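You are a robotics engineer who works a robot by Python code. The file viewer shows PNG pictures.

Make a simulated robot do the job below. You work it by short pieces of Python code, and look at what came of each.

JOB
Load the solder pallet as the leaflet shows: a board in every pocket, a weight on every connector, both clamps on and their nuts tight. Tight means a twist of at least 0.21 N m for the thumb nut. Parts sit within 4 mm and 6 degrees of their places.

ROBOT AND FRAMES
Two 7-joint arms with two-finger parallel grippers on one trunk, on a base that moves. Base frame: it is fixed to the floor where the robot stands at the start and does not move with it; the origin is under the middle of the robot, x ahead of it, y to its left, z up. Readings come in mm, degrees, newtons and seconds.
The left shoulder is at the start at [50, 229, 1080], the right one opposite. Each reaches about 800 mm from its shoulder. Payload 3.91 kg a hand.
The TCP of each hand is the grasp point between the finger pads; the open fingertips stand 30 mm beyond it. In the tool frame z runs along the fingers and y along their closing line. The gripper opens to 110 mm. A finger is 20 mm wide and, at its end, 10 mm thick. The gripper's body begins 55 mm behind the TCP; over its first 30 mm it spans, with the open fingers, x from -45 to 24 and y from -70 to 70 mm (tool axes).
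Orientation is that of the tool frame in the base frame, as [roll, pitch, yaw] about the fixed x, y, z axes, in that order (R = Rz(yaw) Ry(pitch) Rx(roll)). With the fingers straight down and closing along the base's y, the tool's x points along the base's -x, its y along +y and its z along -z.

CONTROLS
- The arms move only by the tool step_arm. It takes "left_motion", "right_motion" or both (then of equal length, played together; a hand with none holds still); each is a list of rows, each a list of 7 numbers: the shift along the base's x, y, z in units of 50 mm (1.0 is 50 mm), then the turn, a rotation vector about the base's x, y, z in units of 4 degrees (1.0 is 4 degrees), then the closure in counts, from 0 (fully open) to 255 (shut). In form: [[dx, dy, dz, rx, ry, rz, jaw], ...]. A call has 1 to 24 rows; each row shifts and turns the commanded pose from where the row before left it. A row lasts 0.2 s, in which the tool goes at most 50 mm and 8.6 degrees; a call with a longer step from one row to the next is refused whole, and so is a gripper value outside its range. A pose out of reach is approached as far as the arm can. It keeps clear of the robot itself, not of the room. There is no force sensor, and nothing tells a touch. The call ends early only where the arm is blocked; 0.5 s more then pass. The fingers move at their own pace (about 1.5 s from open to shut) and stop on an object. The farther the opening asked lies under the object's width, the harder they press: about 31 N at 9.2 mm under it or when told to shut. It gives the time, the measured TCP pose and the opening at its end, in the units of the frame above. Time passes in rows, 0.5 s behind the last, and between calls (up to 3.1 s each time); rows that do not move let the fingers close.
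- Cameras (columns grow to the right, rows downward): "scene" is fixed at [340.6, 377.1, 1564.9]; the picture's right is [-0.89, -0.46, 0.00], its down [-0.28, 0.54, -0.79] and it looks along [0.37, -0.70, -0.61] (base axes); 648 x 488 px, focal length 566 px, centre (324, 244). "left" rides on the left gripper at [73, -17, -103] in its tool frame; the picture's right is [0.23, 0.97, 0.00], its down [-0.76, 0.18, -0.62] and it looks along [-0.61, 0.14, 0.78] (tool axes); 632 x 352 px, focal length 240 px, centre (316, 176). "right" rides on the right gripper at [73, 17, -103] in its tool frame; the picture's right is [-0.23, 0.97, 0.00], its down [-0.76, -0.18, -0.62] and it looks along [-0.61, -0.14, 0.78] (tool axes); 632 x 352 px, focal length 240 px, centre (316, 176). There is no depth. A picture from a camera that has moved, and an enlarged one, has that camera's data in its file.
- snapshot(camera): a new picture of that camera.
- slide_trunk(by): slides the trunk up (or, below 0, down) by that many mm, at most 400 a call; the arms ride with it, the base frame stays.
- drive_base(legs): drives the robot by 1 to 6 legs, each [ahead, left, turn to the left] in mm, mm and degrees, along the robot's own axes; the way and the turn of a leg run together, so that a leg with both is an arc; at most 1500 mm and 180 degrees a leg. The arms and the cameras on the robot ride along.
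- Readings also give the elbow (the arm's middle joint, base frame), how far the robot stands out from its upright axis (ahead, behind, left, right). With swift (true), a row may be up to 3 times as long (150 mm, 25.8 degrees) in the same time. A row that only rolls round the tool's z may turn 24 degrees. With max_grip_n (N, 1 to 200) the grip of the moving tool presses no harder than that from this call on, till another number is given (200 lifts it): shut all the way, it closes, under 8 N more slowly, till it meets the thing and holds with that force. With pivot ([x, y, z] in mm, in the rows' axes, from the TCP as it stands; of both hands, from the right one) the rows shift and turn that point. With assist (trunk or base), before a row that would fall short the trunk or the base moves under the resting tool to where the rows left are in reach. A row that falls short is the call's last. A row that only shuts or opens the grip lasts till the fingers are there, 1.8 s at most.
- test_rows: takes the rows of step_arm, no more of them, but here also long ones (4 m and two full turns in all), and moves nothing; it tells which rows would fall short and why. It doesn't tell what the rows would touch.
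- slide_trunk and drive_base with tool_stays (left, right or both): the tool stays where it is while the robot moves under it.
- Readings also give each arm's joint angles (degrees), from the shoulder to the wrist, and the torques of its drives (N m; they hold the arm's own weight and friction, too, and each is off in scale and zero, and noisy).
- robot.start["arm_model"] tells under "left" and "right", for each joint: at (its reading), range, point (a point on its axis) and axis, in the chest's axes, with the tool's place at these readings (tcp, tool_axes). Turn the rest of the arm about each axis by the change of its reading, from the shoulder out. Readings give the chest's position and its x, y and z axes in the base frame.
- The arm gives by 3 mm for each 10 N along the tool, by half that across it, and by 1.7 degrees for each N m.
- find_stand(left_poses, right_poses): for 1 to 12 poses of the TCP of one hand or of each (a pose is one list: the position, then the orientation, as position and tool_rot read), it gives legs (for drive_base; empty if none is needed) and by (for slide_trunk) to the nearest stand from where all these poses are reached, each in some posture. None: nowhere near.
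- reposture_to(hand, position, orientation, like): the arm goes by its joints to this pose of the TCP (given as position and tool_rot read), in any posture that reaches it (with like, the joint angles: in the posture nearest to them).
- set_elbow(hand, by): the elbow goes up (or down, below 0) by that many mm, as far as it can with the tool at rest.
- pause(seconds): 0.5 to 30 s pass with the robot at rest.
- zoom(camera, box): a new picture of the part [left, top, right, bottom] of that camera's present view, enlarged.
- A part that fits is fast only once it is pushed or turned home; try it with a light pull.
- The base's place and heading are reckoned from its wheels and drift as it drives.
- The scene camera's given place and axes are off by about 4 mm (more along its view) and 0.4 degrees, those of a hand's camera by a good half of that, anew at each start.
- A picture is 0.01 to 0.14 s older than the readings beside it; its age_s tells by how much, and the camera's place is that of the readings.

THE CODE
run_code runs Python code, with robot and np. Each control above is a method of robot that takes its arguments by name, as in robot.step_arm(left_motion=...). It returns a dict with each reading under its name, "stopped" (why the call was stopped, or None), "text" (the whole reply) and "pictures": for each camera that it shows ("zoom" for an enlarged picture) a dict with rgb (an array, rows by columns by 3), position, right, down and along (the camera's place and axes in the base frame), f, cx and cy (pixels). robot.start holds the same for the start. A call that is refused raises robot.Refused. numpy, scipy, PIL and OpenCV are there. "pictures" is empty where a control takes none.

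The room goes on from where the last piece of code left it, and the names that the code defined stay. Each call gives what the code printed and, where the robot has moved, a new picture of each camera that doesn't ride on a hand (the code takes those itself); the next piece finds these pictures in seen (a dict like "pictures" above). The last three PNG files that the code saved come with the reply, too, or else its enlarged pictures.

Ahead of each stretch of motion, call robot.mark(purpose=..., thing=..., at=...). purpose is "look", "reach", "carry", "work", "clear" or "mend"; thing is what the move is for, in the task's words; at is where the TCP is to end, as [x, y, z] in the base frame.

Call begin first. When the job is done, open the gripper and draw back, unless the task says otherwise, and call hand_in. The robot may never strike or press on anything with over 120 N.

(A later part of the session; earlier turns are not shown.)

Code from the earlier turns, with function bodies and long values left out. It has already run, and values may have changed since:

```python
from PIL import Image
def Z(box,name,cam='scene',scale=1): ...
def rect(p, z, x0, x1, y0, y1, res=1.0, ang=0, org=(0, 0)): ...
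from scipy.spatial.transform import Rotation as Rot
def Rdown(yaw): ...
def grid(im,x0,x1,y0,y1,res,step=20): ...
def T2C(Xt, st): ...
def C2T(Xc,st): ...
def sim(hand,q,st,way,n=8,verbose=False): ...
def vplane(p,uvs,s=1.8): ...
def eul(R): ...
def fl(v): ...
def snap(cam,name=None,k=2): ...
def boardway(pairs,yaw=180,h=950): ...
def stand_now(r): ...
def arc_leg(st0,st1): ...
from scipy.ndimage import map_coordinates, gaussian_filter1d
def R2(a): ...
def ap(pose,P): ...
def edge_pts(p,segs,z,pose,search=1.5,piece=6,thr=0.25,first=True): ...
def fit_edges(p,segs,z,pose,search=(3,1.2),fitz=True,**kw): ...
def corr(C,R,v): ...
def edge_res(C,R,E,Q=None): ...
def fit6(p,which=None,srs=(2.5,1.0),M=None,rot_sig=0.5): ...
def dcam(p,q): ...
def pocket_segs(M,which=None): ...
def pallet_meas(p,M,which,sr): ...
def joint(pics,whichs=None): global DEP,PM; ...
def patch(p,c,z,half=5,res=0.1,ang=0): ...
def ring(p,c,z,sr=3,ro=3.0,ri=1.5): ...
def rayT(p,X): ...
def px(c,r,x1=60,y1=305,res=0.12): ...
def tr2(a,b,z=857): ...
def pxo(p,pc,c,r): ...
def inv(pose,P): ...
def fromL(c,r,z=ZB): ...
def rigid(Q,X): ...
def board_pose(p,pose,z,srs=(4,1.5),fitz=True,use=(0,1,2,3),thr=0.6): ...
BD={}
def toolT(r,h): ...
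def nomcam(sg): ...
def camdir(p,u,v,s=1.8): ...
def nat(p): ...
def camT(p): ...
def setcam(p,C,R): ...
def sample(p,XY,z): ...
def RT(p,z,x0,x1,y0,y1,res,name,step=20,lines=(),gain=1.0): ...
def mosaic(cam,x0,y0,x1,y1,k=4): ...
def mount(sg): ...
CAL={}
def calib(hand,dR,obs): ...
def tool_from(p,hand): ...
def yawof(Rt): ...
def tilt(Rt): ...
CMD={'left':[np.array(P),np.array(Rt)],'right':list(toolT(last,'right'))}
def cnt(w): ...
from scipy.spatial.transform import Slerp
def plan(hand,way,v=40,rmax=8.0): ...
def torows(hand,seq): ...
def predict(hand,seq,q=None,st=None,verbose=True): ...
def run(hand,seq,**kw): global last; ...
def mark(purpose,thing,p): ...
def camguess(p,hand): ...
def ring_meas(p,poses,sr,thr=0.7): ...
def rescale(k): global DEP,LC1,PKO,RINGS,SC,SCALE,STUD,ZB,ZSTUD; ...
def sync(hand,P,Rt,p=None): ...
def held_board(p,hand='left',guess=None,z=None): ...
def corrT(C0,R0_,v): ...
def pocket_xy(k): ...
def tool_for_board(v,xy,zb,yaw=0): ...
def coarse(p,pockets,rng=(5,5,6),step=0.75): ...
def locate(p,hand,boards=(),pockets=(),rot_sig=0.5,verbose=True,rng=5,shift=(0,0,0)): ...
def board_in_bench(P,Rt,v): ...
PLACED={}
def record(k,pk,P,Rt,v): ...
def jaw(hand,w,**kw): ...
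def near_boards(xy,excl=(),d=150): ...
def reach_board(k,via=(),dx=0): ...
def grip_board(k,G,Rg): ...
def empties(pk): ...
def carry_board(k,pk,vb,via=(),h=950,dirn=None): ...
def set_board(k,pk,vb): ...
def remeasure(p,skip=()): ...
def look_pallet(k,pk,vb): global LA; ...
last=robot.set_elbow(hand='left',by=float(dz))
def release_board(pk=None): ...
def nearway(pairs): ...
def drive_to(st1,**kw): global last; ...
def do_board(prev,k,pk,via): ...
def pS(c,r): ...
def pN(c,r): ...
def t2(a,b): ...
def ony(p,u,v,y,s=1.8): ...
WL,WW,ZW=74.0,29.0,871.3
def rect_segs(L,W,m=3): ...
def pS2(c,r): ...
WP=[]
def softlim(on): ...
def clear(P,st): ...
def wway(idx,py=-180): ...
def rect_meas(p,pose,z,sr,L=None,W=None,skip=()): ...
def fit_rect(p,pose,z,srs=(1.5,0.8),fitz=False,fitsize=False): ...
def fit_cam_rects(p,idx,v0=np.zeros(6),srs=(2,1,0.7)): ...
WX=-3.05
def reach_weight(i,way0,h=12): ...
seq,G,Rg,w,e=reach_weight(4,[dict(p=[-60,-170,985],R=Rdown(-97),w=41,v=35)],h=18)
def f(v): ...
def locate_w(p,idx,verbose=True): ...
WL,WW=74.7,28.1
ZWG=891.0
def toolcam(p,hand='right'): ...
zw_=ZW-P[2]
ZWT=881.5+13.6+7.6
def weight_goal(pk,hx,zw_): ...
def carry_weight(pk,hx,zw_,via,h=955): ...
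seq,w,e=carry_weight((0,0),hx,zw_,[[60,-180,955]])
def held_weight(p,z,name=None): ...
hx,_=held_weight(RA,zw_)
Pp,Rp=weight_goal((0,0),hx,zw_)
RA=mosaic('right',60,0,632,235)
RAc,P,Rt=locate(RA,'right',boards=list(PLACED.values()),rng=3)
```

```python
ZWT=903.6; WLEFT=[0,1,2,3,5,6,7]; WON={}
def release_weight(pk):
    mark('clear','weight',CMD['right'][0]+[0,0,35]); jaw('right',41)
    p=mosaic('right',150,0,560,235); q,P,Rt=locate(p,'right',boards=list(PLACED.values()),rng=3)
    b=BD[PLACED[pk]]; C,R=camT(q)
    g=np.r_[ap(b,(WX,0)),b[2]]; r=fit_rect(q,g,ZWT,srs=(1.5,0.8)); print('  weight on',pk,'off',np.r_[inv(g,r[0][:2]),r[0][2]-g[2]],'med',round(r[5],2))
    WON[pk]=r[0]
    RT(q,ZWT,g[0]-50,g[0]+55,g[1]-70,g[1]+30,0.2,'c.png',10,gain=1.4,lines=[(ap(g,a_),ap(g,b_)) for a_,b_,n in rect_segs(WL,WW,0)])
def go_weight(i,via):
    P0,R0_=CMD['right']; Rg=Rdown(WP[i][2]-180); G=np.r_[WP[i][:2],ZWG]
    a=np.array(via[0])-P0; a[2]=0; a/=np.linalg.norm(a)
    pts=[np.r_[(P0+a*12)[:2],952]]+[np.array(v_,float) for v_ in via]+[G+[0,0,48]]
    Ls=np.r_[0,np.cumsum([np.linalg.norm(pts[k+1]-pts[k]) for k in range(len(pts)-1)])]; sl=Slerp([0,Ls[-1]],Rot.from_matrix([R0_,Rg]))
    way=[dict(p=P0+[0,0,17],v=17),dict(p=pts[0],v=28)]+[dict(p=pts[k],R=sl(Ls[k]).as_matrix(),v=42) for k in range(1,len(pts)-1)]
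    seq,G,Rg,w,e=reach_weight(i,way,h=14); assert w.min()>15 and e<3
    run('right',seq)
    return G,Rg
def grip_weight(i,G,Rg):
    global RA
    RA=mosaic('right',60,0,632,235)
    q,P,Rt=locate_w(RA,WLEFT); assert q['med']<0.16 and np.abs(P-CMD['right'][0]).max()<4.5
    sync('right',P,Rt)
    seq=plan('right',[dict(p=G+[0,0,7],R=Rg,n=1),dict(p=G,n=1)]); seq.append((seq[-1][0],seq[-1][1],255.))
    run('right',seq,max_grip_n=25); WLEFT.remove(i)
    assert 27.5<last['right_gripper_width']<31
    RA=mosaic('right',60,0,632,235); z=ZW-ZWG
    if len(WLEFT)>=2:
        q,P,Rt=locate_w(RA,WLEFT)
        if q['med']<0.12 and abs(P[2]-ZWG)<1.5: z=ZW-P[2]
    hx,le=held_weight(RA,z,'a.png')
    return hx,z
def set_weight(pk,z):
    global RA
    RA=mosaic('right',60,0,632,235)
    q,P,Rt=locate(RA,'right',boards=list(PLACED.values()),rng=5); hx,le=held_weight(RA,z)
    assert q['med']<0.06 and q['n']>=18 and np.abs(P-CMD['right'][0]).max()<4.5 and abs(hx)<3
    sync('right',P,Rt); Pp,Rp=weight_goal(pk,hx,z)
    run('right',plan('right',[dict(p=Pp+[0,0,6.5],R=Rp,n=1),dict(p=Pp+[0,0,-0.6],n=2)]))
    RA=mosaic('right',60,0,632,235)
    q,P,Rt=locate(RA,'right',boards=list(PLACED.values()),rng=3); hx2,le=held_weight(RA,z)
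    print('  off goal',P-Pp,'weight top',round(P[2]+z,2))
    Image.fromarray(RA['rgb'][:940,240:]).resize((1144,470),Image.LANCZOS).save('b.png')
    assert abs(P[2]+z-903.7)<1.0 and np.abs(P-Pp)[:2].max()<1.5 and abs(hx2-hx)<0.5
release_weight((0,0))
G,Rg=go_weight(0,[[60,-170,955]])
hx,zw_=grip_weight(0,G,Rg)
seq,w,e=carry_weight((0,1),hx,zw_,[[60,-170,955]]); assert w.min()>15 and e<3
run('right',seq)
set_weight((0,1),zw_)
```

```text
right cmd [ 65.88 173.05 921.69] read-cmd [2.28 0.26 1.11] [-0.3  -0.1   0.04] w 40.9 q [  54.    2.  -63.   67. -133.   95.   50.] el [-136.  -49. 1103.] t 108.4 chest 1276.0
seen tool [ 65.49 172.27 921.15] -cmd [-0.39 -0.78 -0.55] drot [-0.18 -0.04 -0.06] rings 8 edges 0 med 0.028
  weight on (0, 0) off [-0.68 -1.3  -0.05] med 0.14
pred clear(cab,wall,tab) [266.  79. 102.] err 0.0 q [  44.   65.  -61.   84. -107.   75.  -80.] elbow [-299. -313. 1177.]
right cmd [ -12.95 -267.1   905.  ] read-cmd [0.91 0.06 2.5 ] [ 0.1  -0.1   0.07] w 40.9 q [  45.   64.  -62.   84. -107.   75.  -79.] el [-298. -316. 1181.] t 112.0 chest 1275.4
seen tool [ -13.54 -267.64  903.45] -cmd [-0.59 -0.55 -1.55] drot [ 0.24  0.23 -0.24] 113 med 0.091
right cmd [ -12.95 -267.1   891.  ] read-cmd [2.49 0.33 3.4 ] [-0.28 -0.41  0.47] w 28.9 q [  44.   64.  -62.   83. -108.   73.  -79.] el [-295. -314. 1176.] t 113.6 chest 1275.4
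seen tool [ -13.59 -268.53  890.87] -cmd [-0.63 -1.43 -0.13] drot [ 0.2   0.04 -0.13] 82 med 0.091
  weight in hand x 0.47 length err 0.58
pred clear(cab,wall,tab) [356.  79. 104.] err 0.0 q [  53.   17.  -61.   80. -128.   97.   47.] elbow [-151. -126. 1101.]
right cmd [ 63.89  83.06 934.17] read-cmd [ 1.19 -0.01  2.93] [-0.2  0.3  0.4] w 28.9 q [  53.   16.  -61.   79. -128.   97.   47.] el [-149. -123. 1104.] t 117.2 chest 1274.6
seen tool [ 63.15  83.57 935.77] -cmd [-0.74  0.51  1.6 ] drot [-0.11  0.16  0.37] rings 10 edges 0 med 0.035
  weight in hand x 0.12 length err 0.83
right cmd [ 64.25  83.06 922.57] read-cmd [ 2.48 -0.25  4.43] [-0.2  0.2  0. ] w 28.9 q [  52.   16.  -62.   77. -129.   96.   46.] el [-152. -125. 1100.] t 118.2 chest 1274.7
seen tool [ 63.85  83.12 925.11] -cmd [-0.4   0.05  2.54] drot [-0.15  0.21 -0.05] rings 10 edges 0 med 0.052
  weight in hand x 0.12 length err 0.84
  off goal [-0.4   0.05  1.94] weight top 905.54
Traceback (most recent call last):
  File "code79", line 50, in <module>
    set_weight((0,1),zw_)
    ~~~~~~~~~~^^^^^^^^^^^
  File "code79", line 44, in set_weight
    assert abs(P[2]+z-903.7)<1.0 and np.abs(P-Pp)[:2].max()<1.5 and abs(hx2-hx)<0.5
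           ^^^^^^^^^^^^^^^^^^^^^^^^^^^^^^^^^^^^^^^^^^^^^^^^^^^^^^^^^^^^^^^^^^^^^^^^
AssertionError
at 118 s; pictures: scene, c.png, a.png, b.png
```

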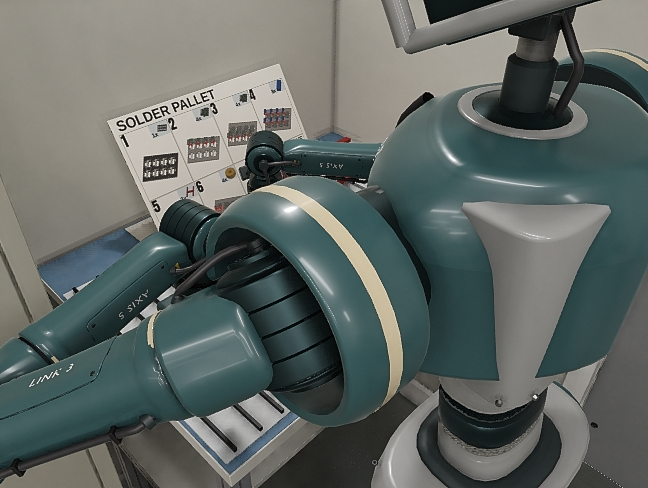

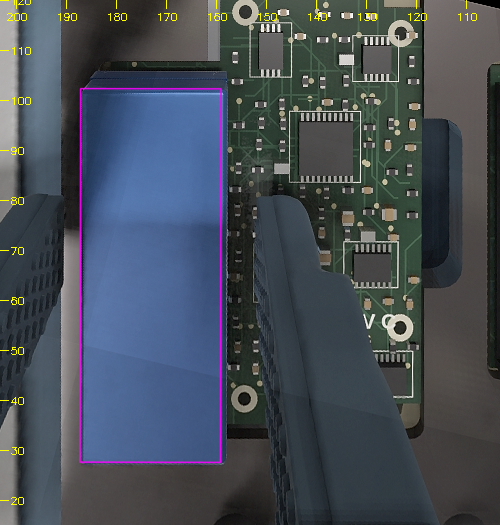

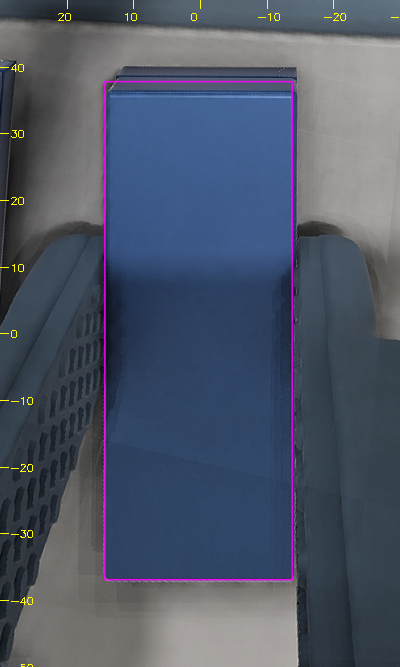

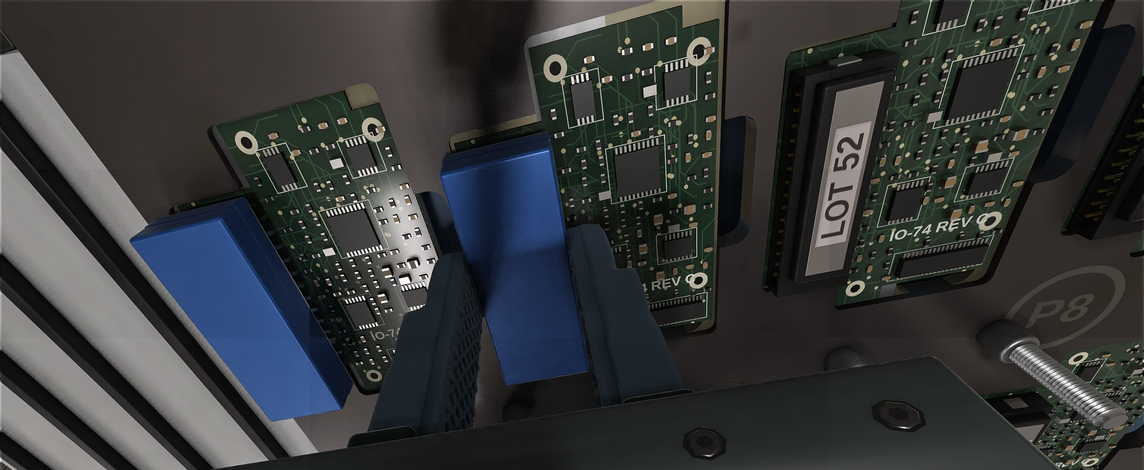

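```python
def held_weight(p,z=-20.0,name=None):
    q=toolcam(p); C=camT(q)[0]; ys=np.linspace(-9,9,40); xs=np.arange(-43,43,0.05)
    v,ok=sample(q,np.stack(np.meshgrid(xs,ys,indexing='ij'),-1),z); pr=v.mean(1)
    bl=gaussian_filter1d(np.log(pr[:,2]+10),3,order=1); ch=gaussian_filter1d(np.log((pr[:,2]+10)/(pr[:,0]+10)),3,order=1)
    m=(xs>32)&(xs<39.5); xa=xs[m][np.argmin(gaussian_filter1d(pr[:,2],4,order=1)[m])]
    m=(xs<-33); xb=xs[m][np.argmax(ch[m])]
    k=WLREF/(xa-xb); z2=C[2]-(C[2]-z)*k; x=C[0]+((xa+xb)/2-C[0])*k
    if name: RT(q,z2,-50,50,-30,30,0.15,name,10,gain=1.4,lines=[(ap((x,0.3,0),a_),ap((x,0.3,0),b_)) for a_,b_,n in rect_segs(WLREF,WW,0)])
    print('  weight in hand: ends',round(xa,2),round(xb,2),'x',round(x,2),'z',round(z2,2))
    return x,z2
WLREF=74.2
hx,z2=held_weight(RA,name='a.png')
RAc,P,Rt=locate(RA,'right',boards=list(PLACED.values()),rng=3)
print('top',P[2]+z2)
for k in (PLACED[(0,0)],PLACED[(0,1)],PLACED[(0,2)]): print(k,board_pose(RAc,BD[k],881.5,srs=(2,1.2),fitz=False),BD[k])
Z([95,80,245,215],'b.png',cam='right',scale=2)
RT(RAc,903.6,15,120,140,200,0.12,'c.png',5,gain=1.6);
```

```text
weight in hand: ends 35.65 -37.25 x -2.07 z -22.18
seen tool [ 63.85  83.12 925.11] -cmd [-0.4   0.05  2.54] drot [-0.15  0.21 -0.05] rings 10 edges 0 med 0.052
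top 902.9343708103378
(0, 0) (array([ 68.15, 173.32,  -0.16]), 881.5, [0, 1, 3], np.float64(0.03928715727988674)) [ 68.14 173.25  -0.09]
(0, 1) (array([65.95, 83.25,  0.26]), 881.5, [0, 1, 2], np.float64(0.06386004237811704)) [67.42 83.26 -0.05]
(1, 0) (array([67.25, -7.69, -0.24]), 881.5, [2, 3], np.float64(0.005551666607772177)) [67.28 -7.56 -0.17]
at 118 s; pictures: a.png, b.png, c.png
```

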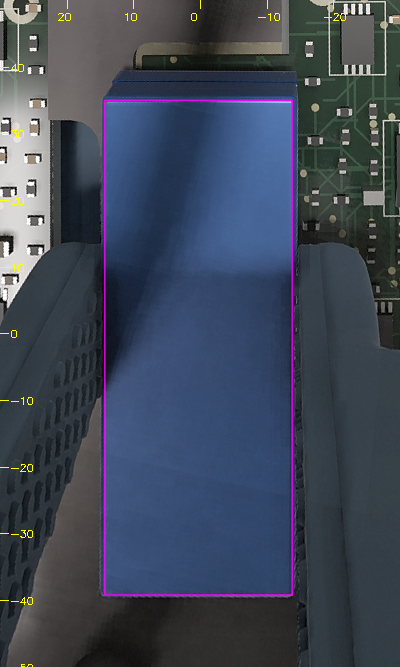

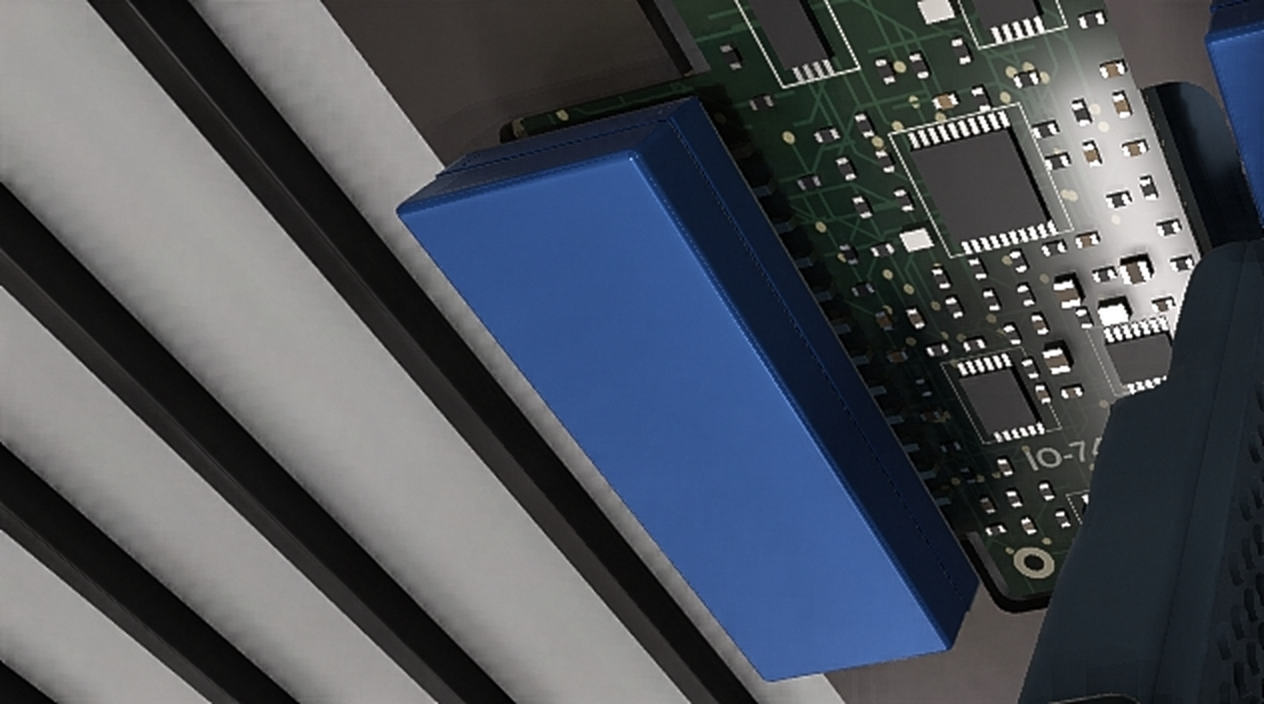

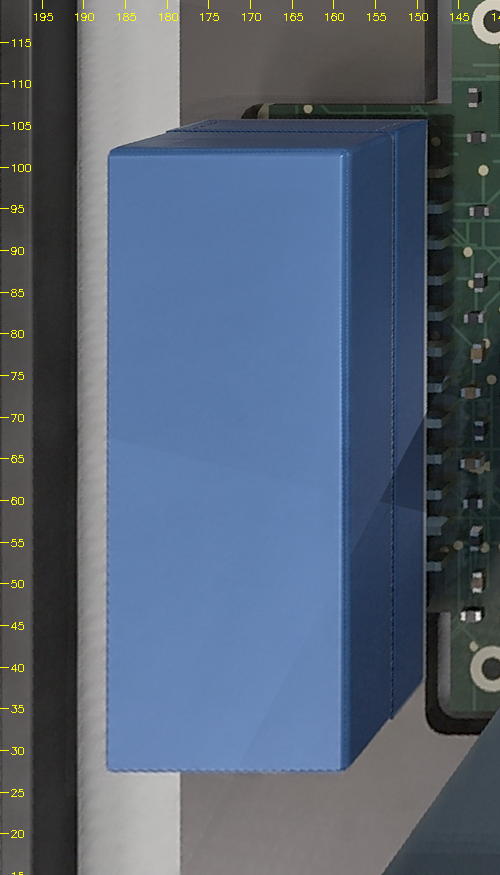

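```python
BD[PLACED[(0,1)]]=np.array([65.95,83.25,0.26])
run('right',plan('right',[dict(p=CMD['right'][0]+[2.2,0,1.6],n=1)]))
PICS={}
def release_weight(pk):
    mark('clear','weight',CMD['right'][0]+[0,0,35]); jaw('right',41)
    p=mosaic('right',60,0,632,235); k=PLACED[pk]
    q,P,Rt=locate(p,'right',boards=[b for b in PLACED.values() if b!=k],rng=3)
    if q['n']>=24:
        r=board_pose(q,BD[k],881.5,srs=(2.5,1.2),fitz=False)
        if r and r[3]<0.15: print('  board',r[0]-BD[k]); BD[k]=r[0]
    q,P,Rt=locate(p,'right',boards=list(PLACED.values()),rng=3); PICS[pk]=q
    b=BD[k]; g=np.r_[ap(b,(WX,0)),b[2]]
    RT(q,ZWT,g[0]-50,g[0]+55,g[1]-70,g[1]+30,0.2,'c.png',10,gain=1.4,lines=[(ap(g,a_),ap(g,b_)) for a_,b_,n in rect_segs(WL,WW,0)])
def grip_weight(i,G,Rg):
    global RA
    RA=mosaic('right',60,0,632,235)
    q,P,Rt=locate_w(RA,WLEFT); d=P-CMD['right'][0]
    assert np.abs(d).max()<4.5
    CMD['right'][0]=CMD['right'][0]+[d[0],0,0]      # only the closing direction matters here
    seq=plan('right',[dict(p=G+[0,0,7],R=Rg,n=1),dict(p=G,n=1)]); seq.append((seq[-1][0],seq[-1][1],255.))
    run('right',seq,max_grip_n=25); WLEFT.remove(i)
    assert 27.5<last['right_gripper_width']<31
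    RA=mosaic('right',200,0,430,235)
    hx,z=held_weight(RA,name='a.png'); assert abs(hx)<4 and -23<z<-17.5
    return hx,z
def set_weight(pk):
    global RA
    RA=mosaic('right',60,0,632,235)
    q,P,Rt=locate(RA,'right',boards=list(PLACED.values()),rng=5); hx,z=held_weight(RA)
    assert q['med']<0.06 and q['n']>=18 and np.abs(P-CMD['right'][0]).max()<4.5 and abs(hx)<4
    sync('right',P,Rt); Pp,Rp=weight_goal(pk,hx,z)
    run('right',plan('right',[dict(p=Pp+[0,0,6.5],R=Rp,n=1),dict(p=Pp+[0,0,-0.8],n=2)]))
    RA=mosaic('right',60,0,632,235)
    q,P,Rt=locate(RA,'right',boards=list(PLACED.values()),rng=3); hx2,z=held_weight(RA)
    print('  off goal',P-Pp,'weight top',round(P[2]+z,2))
    Image.fromarray(RA['rgb'][:940,240:]).resize((1144,470),Image.LANCZOS).save('b.png')
    assert abs(P[2]+z-903.3)<1.2 and np.abs(P-Pp)[:2].max()<1.5 and abs(hx2-hx)<0.5
ZWT=903.2
release_weight((0,1))
G,Rg=go_weight(5,[[60,-170,955]])
hx,zw_=grip_weight(5,G,Rg)
seq,w,e=carry_weight((0,2),hx,zw_,[[60,-170,955]]); assert w.min()>15 and e<3
run('right',seq)
set_weight((0,2))
```

```text
right cmd [ 66.45  83.06 924.17] read-cmd [-0.03  1.12  3.53] [-0.2  0.3  0. ] w 28.9 q [  52.   16.  -62.   77. -129.   96.   46.] el [-152. -122. 1099.] t 118.7 chest 1274.6
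right cmd [ 66.45  83.06 924.17] read-cmd [3.68 0.26 2.23] [-0.2  0.3  0. ] w 40.7 q [  52.   16.  -62.   77. -129.   96.   46.] el [-150. -122. 1103.] t 119.5 chest 1274.6
seen tool [ 65.93  82.82 924.15] -cmd [-0.51 -0.25 -0.03] drot [-0.14  0.27 -0.07] rings 6 edges 0 med 0.03
  board [-0.01  0.02  0.02]
seen tool [ 65.92  82.79 924.16] -cmd [-0.53 -0.28 -0.01] drot [-0.12  0.28 -0.07] rings 10 edges 0 med 0.021
pred clear(cab,wall,tab) [356.  39. 102.] err 0.0 q [ 39.  73. -58.  75. -99.  70. -93.] elbow [-336. -329. 1200.]
right cmd [ -56.72 -370.33  905.  ] read-cmd [1.7  1.26 3.  ] [-0.2  -0.09 -0.01] w 40.7 q [  39.   73.  -58.   76. -100.   70.  -91.] el [-335. -334. 1204.] t 123.0 chest 1274.8
seen tool [ -56.83 -368.45  904.46] -cmd [-0.12  1.87 -0.54] drot [-0.15  0.07 -0.12] 91 med 0.079
right cmd [ -56.72 -370.33  891.  ] read-cmd [2.43 0.22 3.2 ] [-0.2  -0.09 -0.01] w 28.9 q [  38.   72.  -58.   74. -100.   68.  -92.] el [-334. -331. 1196.] t 124.4 chest 1274.8
  weight in hand: ends 34.2 -39.55 x -3.12 z -20.75
pred clear(cab,wall,tab) [447.  39. 103.] err 0.0 q [  52.   29.  -59.   83. -124.   95.   39.] elbow [-175. -185. 1110.]
right cmd [ 67.35  -7.77 934.95] read-cmd [2.67 0.68 1.05] [-0.3   0.1   0.13] w 28.9 q [  52.   28.  -59.   82. -124.   95.   40.] el [-171. -183. 1112.] t 128.1 chest 1274.8
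seen tool [ 66.47  -6.48 934.25] -cmd [-0.88  1.29 -0.7 ] drot [-0.27  0.12  0.02] rings 10 edges 0 med 0.015
  weight in hand: ends 34.1 -39.55 x -3.27 z -20.91
right cmd [ 67.5   -7.77 923.31] read-cmd [ 3.62 -0.87  4.29] [ 0.2  -0.1   0.02] w 28.9 q [  51.   28.  -59.   81. -125.   93.   39.] el [-174. -184. 1112.] t 129.1 chest 1274.8
seen tool [ 67.13  -8.13 924.54] -cmd [-0.38 -0.36  1.23] drot [ 0.12 -0.25  0.03] rings 10 edges 0 med 0.022
  weight in hand: ends 34.1 -39.55 x -3.27 z -20.91
  off goal [-0.38 -0.36  0.43] weight top 903.63
at 129 s; pictures: scene, c.png, a.png, b.png
```

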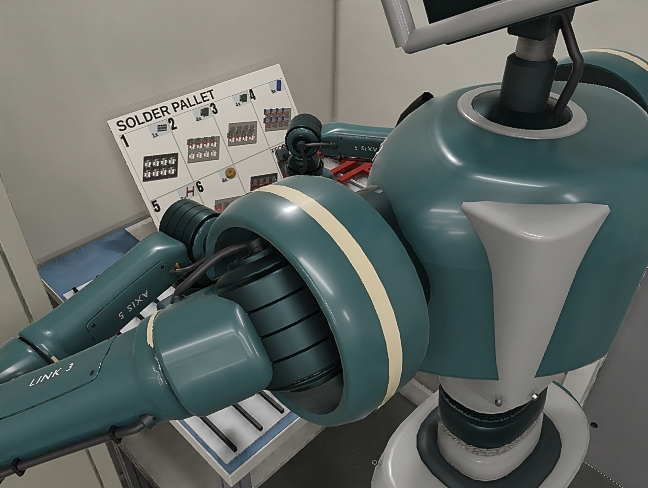

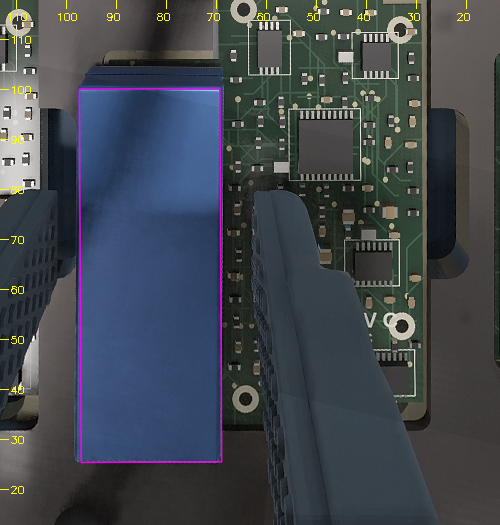

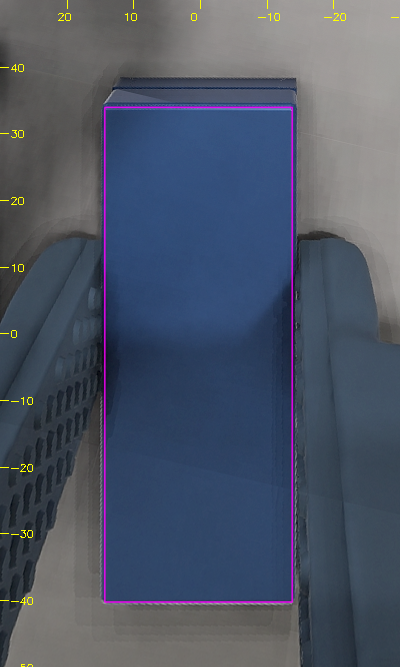

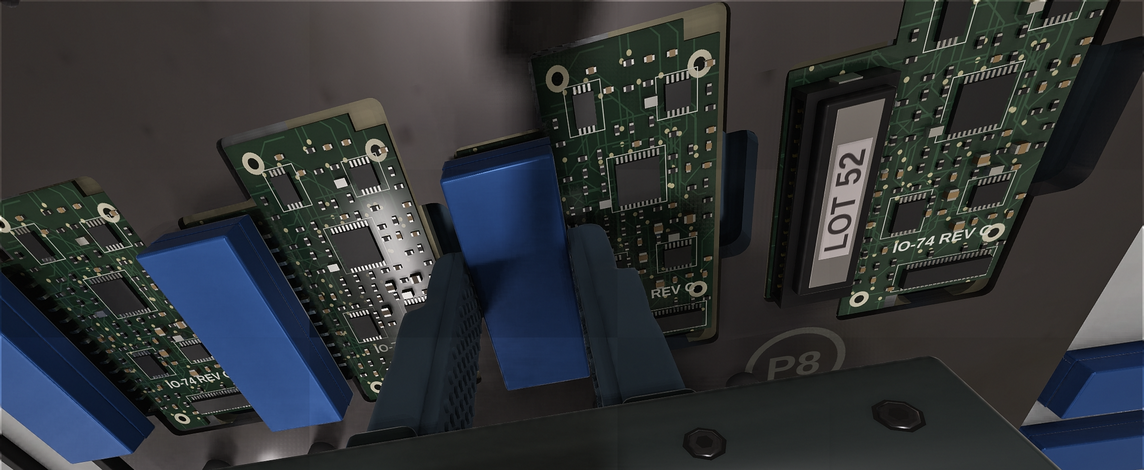

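```python
ZWT=903.5
release_weight((0,2))
a=rect(PICS[(0,1)],903.6,15,115,55,110,0.12); b_=rect(PICS[(0,2)],903.6,15,115,55,110,0.12)
Image.fromarray((255*(np.hstack([grid(a,15,115,55,110,0.12,5),grid(b_,15,115,55,110,0.12,5)])/255.)**0.65).astype(np.uint8)).save('d.png')
G,Rg=go_weight(1,[[55,-170,955]])
hx,zw_=grip_weight(1,G,Rg)
seq,w,e=carry_weight((0,3),hx,zw_,[[55,-190,955]]); assert w.min()>15 and e<3
run('right',seq)
set_weight((0,3))
Image.open('d.png').save('e.png')
```

```text
right cmd [ 67.5   -7.77 923.31] read-cmd [ 3.62 -0.87  4.09] [ 0.2  -0.1   0.02] w 41.1 q [  51.   28.  -59.   81. -125.   93.   39.] el [-174. -184. 1112.] t 129.6 chest 1274.8
seen tool [ 67.18  -8.11 924.35] -cmd [-0.32 -0.35  1.04] drot [ 0.12 -0.25  0.04] rings 7 edges 0 med 0.027
  board [-0.04 -0.   -0.01]
seen tool [ 67.15  -8.13 924.35] -cmd [-0.35 -0.37  1.04] drot [ 0.12 -0.26  0.03] rings 11 edges 0 med 0.017
pred clear(cab,wall,tab) [447.  63. 102.] err 0.0 q [  39.   74.  -61.   95. -105.   71.  -72.] elbow [-338. -330. 1200.]
right cmd [ -63.   -267.27  905.  ] read-cmd [ 2.03 -0.37  3.4 ] [ 0.  0. -0.] w 41.1 q [  40.   73.  -62.   95. -106.   71.  -71.] el [-334. -333. 1201.] t 133.0 chest 1274.8
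seen tool [ -62.2  -270.62  903.37] -cmd [ 0.81 -3.34 -1.63] drot [ 0.96  0.85 -0.9 ] 80 med 0.128
right cmd [ -63.   -267.27  891.  ] read-cmd [ 2.66 -0.71  2.  ] [-0.1  0.2 -0.1] w 28.9 q [  39.   72.  -62.   94. -107.   69.  -71.] el [-333. -333. 1195.] t 134.5 chest 1274.8
  weight in hand: ends 36.05 -37.65 x -1.28 z -20.83
pred clear(cab,wall,tab) [539.  63. 103.] err 0.0 q [  51.   40.  -57.   83. -119.   91.   30.] elbow [-204. -234. 1129.]
right cmd [ 65.01 -99.68 935.33] read-cmd [ 2.98 -0.38  4.67] [ 0.  -0.1  0.2] w 28.8 q [  51.   40.  -57.   82. -119.   91.   30.] el [-204. -236. 1132.] t 138.1 chest 1274.8
seen tool [ 64.28 -99.89 935.83] -cmd [-0.73 -0.21  0.5 ] drot [ 0.08 -0.07  0.12] rings 10 edges 0 med 0.021
  weight in hand: ends 35.95 -37.7 x -1.41 z -20.91
right cmd [ 65.14 -99.68 923.61] read-cmd [ 2.45 -0.09  2.59] [ 0.  -0.1 -0.3] w 28.8 q [  51.   39.  -58.   81. -120.   90.   29.] el [-204. -230. 1130.] t 139.0 chest 1274.8
seen tool [ 65.29 -99.53 924.25] -cmd [0.15 0.15 0.64] drot [ 0.11 -0.11 -0.34] rings 10 edges 0 med 0.022
  weight in hand: ends 35.95 -37.7 x -1.41 z -20.91
  off goal [ 0.15  0.15 -0.16] weight top 903.34
at 139 s; pictures: scene, a.png, b.png, e.png
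```

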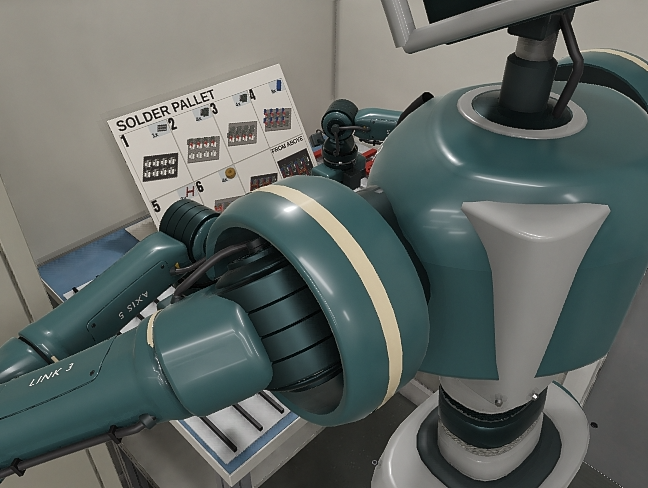

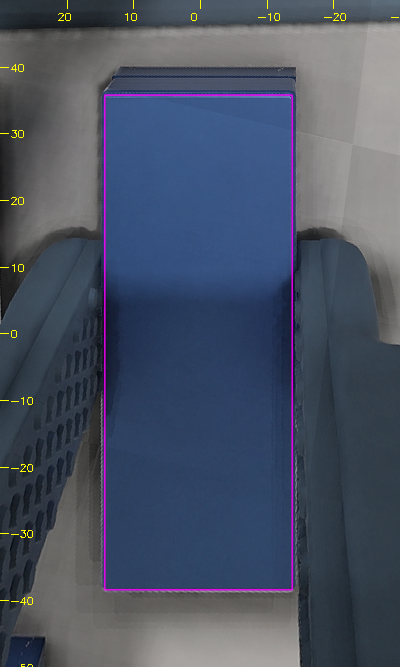

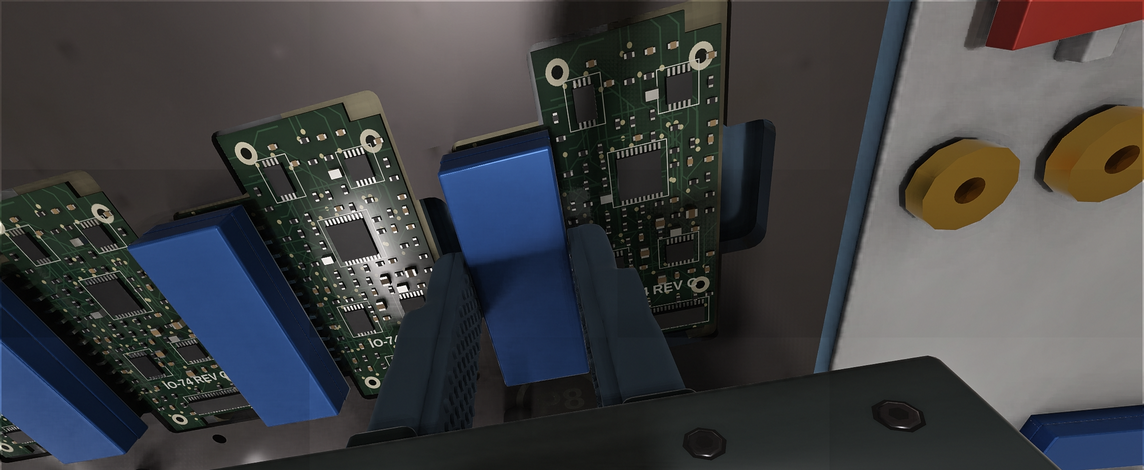

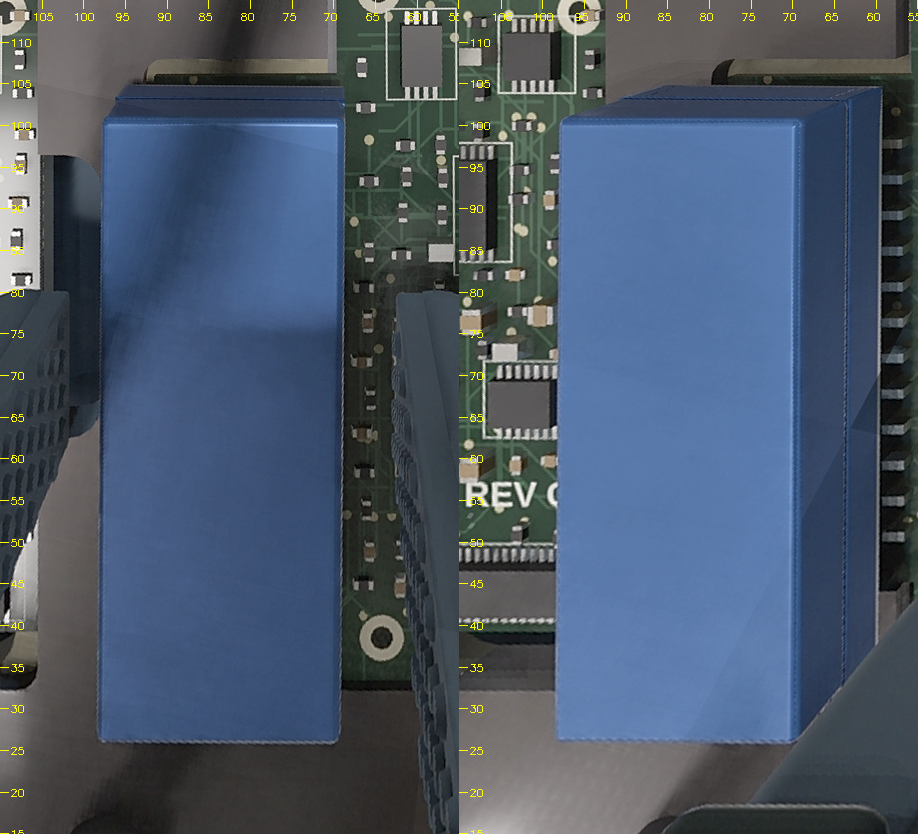

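```python
release_weight((0,3))
G,Rg=go_weight(6,[[25,-200,955]])
hx,zw_=grip_weight(6,G,Rg)
seq,w,e=carry_weight((1,0),hx,zw_,[[-100,-150,957],[-95,60,957]],h=957); assert w.min()>15 and e<3
run('right',seq)
set_weight((1,0))
```

```text
right cmd [ 65.14 -99.68 923.61] read-cmd [2.42 0.01 2.59] [-0.1 -0.1 -0.3] w 40.8 q [  51.   39.  -58.   81. -120.   90.   29.] el [-204. -230. 1130.] t 139.6 chest 1274.8
seen tool [ 65.23 -99.44 924.34] -cmd [0.09 0.24 0.73] drot [ 0.07 -0.09 -0.35] rings 6 edges 0 med 0.021
  board [-0.15 -0.03 -0.  ]
seen tool [ 65.18 -99.46 924.33] -cmd [0.04 0.22 0.71] drot [ 0.08 -0.11 -0.36] rings 10 edges 0 med 0.02
pred clear(cab,wall,tab) [539.  48. 128.] err 0.0 q [ 32.  83. -60.  88. -95.  63. -85.] elbow [-374. -341. 1235.]
right cmd [-109.04 -360.79  905.  ] read-cmd [2.56 1.21 2.7 ] [-0.02 -0.3  -0.1 ] w 40.8 q [ 32.  83. -60.  88. -96.  62. -84.] el [-375. -348. 1239.] t 143.0 chest 1274.8
seen tool [-108.8  -362.08  902.35] -cmd [ 0.23 -1.29 -2.65] drot [-0.23  1.45 -0.27] 56 med 0.125
right cmd [-109.04 -360.79  891.  ] read-cmd [ 3.02 -1.68  3.  ] [-0.02 -0.3  -0.1 ] w 29.1 q [ 31.  81. -60.  86. -96.  61. -85.] el [-366. -345. 1229.] t 144.7 chest 1274.8
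  weight in hand: ends 35.85 -38.0 x -1.41 z -20.58
pred clear(cab,wall,tab) [270.  34. 112.] err 0.0 q [  49.   15.  -75.  106. -128.  101.   77.] elbow [-162. -112. 1080.]
right cmd [-81.75 173.85 935.08] read-cmd [2.09 0.36 2.02] [0.1  0.3  0.22] w 29.1 q [  52.   15.  -78.  104. -125.   98.   78.] el [-153. -114. 1094.] t 148.6 chest 1274.9
seen tool [-80.86 173.6  935.59] -cmd [ 0.89 -0.25  0.51] drot [0.21 0.29 0.1 ] rings 5 edges 0 med 0.019
  weight in hand: ends 35.9 -38.05 x -1.32 z -20.41
right cmd [-81.84 173.85 923.11] read-cmd [2.65 0.92 3.79] [-0.3   0.   -0.28] w 29.1 q [  51.   15.  -79.  103. -127.   97.   79.] el [-155. -114. 1092.] t 149.4 chest 1275.0
seen tool [-81.34 173.84 923.85] -cmd [ 0.51 -0.01  0.73] drot [-0.16 -0.04 -0.42] rings 5 edges 0 med 0.019
  weight in hand: ends 35.9 -38.05 x -1.32 z -20.41
  off goal [ 0.51 -0.01 -0.07] weight top 903.43
at 149 s; pictures: scene, c.png, a.png, b.png
```

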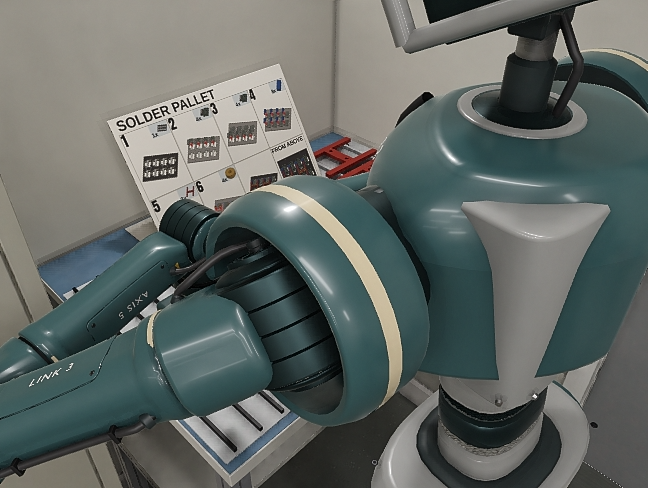

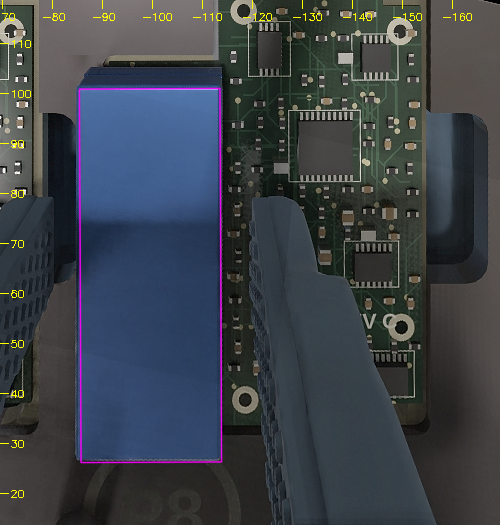

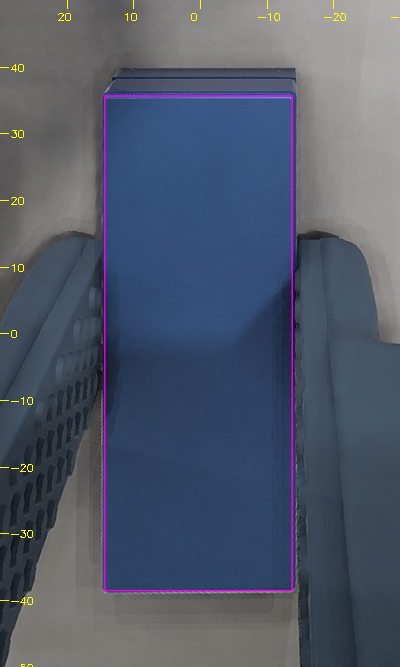

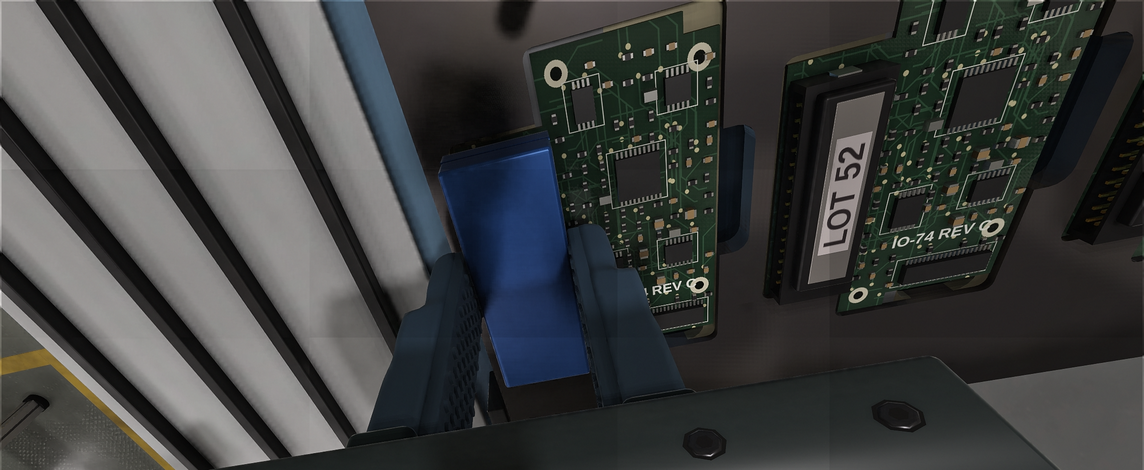

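```python
def fetch_weight(i,via):
    global RA
    P0,R0_=CMD['right']; Rg=Rdown(WP[i][2]-180); G=np.r_[WP[i][:2],ZWG]+[0,-1,0]
    mark('reach','weight',G)
    a=np.array(via[0])-P0; a[2]=0; a/=np.linalg.norm(a); u=G-np.array(via[-1]); u[2]=0; u/=np.linalg.norm(u)
    pts=[np.r_[(P0+a*12)[:2],954]]+[np.array(v_,float) for v_ in via]+[G-u*15+[0,0,48]]
    Ls=np.r_[0,np.cumsum([np.linalg.norm(pts[k+1]-pts[k]) for k in range(len(pts)-1)])]; sl=Slerp([0,Ls[-1]],Rot.from_matrix([R0_,Rg]))
    way=[dict(p=P0+[0,0,17],v=17),dict(p=pts[0],v=28)]+[dict(p=pts[k],R=sl(Ls[k]).as_matrix(),v=42) for k in range(1,len(pts))]+[dict(p=G+[0,0,28],v=22),dict(p=G+[0,0,16],v=10),dict(p=G,v=8)]
    seq=plan('right',way); softlim(True); q,w,e=predict('right',seq); softlim(False)
    assert w.min()>15 and e<3
    seq.append((seq[-1][0],seq[-1][1],255.))
    run('right',seq,max_grip_n=25); WLEFT.remove(i)
    assert 27.5<last['right_gripper_width']<31
    RA=mosaic('right',200,0,430,235)
    hx,z=held_weight(RA,name='a.png'); assert abs(hx)<4 and -23<z<-17.5
    return hx,z
release_weight((1,0))
hx,zw_=fetch_weight(2,[[-95,-130,955]])
seq,w,e=carry_weight((1,1),hx,zw_,[[-100,-150,957]],h=957); assert w.min()>15 and e<3
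run('right',seq)
set_weight((1,1))
```

```text
right cmd [-81.84 173.85 923.11] read-cmd [ 1.08 -0.81  3.19] [-0.3   0.   -0.28] w 40.8 q [  51.   15.  -80.  103. -127.   97.   79.] el [-155. -113. 1094.] t 149.9 chest 1274.9
seen tool [-82.45 173.47 922.92] -cmd [-0.6  -0.38 -0.19] drot [-0.24 -0.1  -0.27] rings 2 edges 0 med 0.001
seen tool [-82.12 173.24 922.95] -cmd [-0.28 -0.62 -0.16] drot [-0.16 -0.01 -0.41] rings 6 edges 0 med 0.02
pred clear(cab,wall,tab) [270.  52. 124.] err 0.0 q [  49.   82.  -82.  102. -104.   60.  -70.] elbow [-361. -340. 1235.]
right cmd [-112.12 -269.54  891.  ] read-cmd [ 2.18 -0.3   2.5 ] [ 0.2  -0.3  -0.07] w 28.7 q [  47.   81.  -79.  102. -104.   60.  -70.] el [-359. -345. 1234.] t 154.8 chest 1274.9
  weight in hand: ends 37.4 -36.85 x 0.32 z -19.92
pred clear(cab,wall,tab) [361.  52. 127.] err 0.0 q [  50.   33.  -76.  115. -123.   96.   73.] elbow [-189. -198. 1106.]
right cmd [-83.99  82.77 934.42] read-cmd [ 0.02 -0.56  3.38] [-0.3  -0.2  -0.19] w 28.7 q [  52.   32.  -78.  115. -123.   95.   74.] el [-183. -199. 1113.] t 158.5 chest 1275.0
seen tool [-85.13  82.4  935.07] -cmd [-1.14 -0.36  0.65] drot [-0.26 -0.2  -0.32] rings 8 edges 0 med 0.021
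  weight in hand: ends 37.95 -36.85 x 1.11 z -19.02
right cmd [-84.78  82.77 921.72] read-cmd [ 2.06 -0.18  3.58] [ 0.   -0.2   0.22] w 28.7 q [  51.   32.  -78.  113. -124.   93.   73.] el [-187. -200. 1110.] t 159.5 chest 1275.1
seen tool [-84.53  82.74 923.59] -cmd [ 0.26 -0.03  1.87] drot [ 0.02 -0.18  0.23] rings 8 edges 0 med 0.02
  weight in hand: ends 37.95 -36.85 x 1.11 z -19.02
  off goal [ 0.26 -0.03  1.07] weight top 904.57
Traceback (most recent call last):
  File "code84", line 22, in <module>
    set_weight((1,1))
    ~~~~~~~~~~^^^^^^^
  File "code81", line 38, in set_weight
    assert abs(P[2]+z-903.3)<1.2 and np.abs(P-Pp)[:2].max()<1.5 and abs(hx2-hx)<0.5
           ^^^^^^^^^^^^^^^^^^^^^^^^^^^^^^^^^^^^^^^^^^^^^^^^^^^^^^^^^^^^^^^^^^^^^^^^
AssertionError
at 160 s; pictures: scene, c.png, a.png, b.png
```

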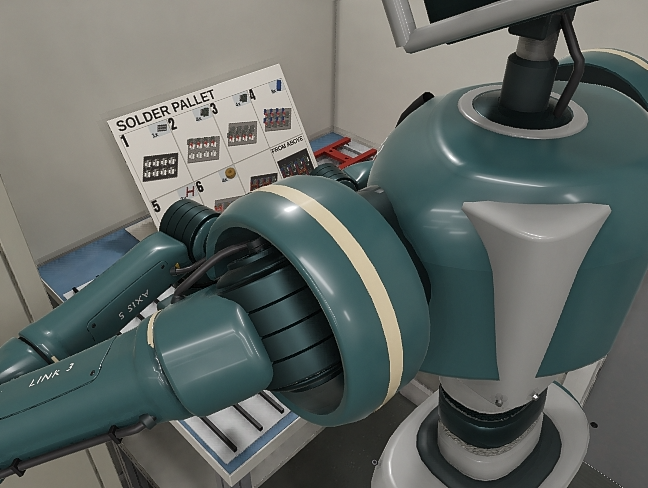

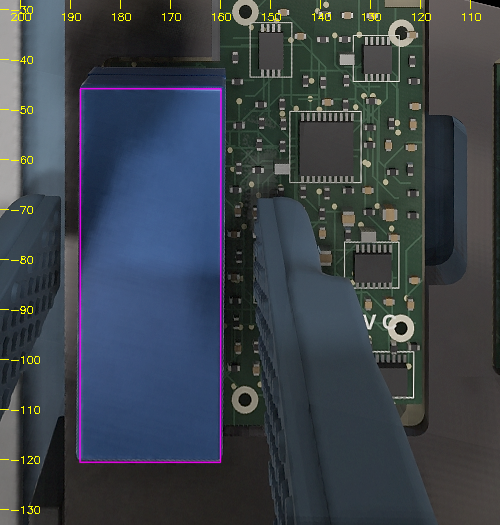

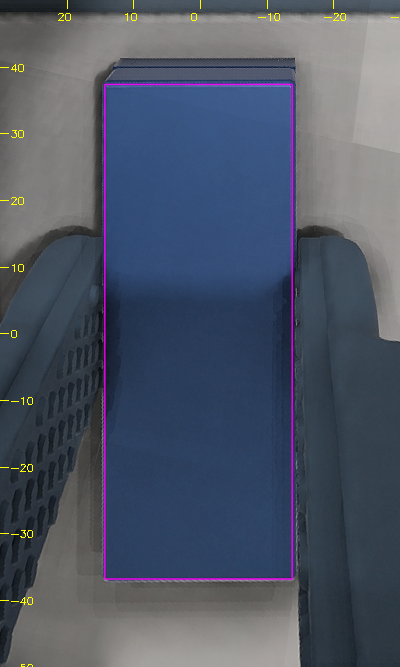

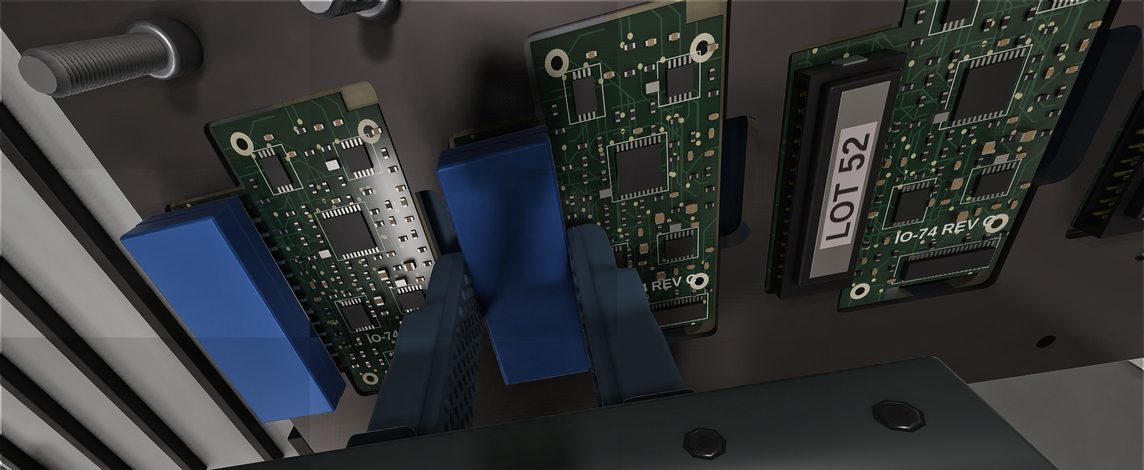

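```python
def held_same(p,hx,z):
    x2,z2=held_weight(p,z=-20.0)
    C=CAL['right'][0]; far=lambda x,z_: C[0]+(x-WLREF/2-C[0])*(-C[2]+20)/(-C[2]-z_)
    return abs(far(x2,z2)-far(hx,z))<0.35
def set_weight(pk,hx,z):
    global RA
    RA=mosaic('right',60,0,632,235)
    q,P,Rt=locate(RA,'right',boards=list(PLACED.values()),rng=5)
    assert q['med']<0.06 and q['n']>=18 and np.abs(P-CMD['right'][0]).max()<4.5 and held_same(RA,hx,z)
    sync('right',P,Rt); Pp,Rp=weight_goal(pk,hx,z)
    run('right',plan('right',[dict(p=Pp+[0,0,6.5],R=Rp,n=1),dict(p=Pp+[0,0,-0.7],n=2)]))
    RA=mosaic('right',60,0,632,235)
    q,P,Rt=locate(RA,'right',boards=list(PLACED.values()),rng=3)
    print('  off goal',P-Pp,'weight top',round(P[2]+z,2))
    Image.fromarray(RA['rgb'][:940,240:]).resize((1144,470),Image.LANCZOS).save('b.png')
    assert abs(P[2]+z-903.5)<1.0 and np.abs(P-Pp)[:2].max()<1.5 and held_same(RA,hx,z)
release_weight((1,1))
hx,zw_=fetch_weight(7,[[-110,-160,955]])
seq,w,e=carry_weight((1,2),hx,zw_,[[-115,-150,957]],h=957); assert w.min()>15 and e<3
run('right',seq)
set_weight((1,2),hx,zw_)
```

```text
right cmd [-84.78  82.77 921.72] read-cmd [2.45 0.25 2.18] [-0.1  -0.3   0.21] w 40.9 q [  51.   32.  -79.  113. -124.   93.   73.] el [-187. -200. 1110.] t 160.1 chest 1274.9
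seen tool [-84.32  82.84 921.27] -cmd [ 0.46  0.07 -0.45] drot [-0.1  -0.12  0.26] rings 4 edges 0 med 0.006
  board [-0.03  0.09  0.04]
seen tool [-84.34  82.81 921.3 ] -cmd [ 0.44  0.04 -0.42] drot [-0.08 -0.14  0.26] rings 8 edges 0 med 0.016
pred clear(cab,wall,tab) [361.  34. 128.] err 0.0 q [ 45.  91. -84.  95. -92.  52. -86.] elbow [-401. -343. 1267.]
right cmd [-165.69 -362.27  891.  ] read-cmd [3.18 0.03 3.4 ] [-0.09  0.21 -0.1 ] w 28.8 q [ 41.  91. -79.  95. -93.  52. -84.] el [-396. -349. 1270.] t 164.6 chest 1275.0
  weight in hand: ends 36.3 -37.75 x -0.87 z -20.25
pred clear(cab,wall,tab) [451.  34. 132.] err 0.0 q [  49.   49.  -72.  119. -120.   90.   62.] elbow [-238. -265. 1136.]
right cmd [-82.44  -8.42 934.75] read-cmd [ 2.65 -0.78  1.45] [-0.1  -0.    0.16] w 28.8 q [  52.   48.  -76.  118. -119.   88.   63.] el [-230. -268. 1148.] t 168.1 chest 1274.6
seen tool [-81.92  -7.68 934.43] -cmd [ 0.52  0.74 -0.31] drot [-0.04  0.01  0.11] rings 11 edges 0 med 0.024
  weight in hand: ends 36.2 -37.8 x -0.99 z -20.33
right cmd [-82.44  -8.42 923.05] read-cmd [ 1.6  -2.14  2.05] [-0.1   0.1   0.26] w 28.8 q [  51.   48.  -77.  117. -120.   87.   63.] el [-234. -268. 1144.] t 169.0 chest 1274.6
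seen tool [-82.62  -8.7  923.55] -cmd [-0.18 -0.28  0.51] drot [-0.08  0.03  0.16] rings 11 edges 0 med 0.022
  off goal [-0.18 -0.28 -0.19] weight top 903.31
  weight in hand: ends 36.2 -37.8 x -0.99 z -20.33
at 169 s; pictures: scene, c.png, a.png, b.png
```

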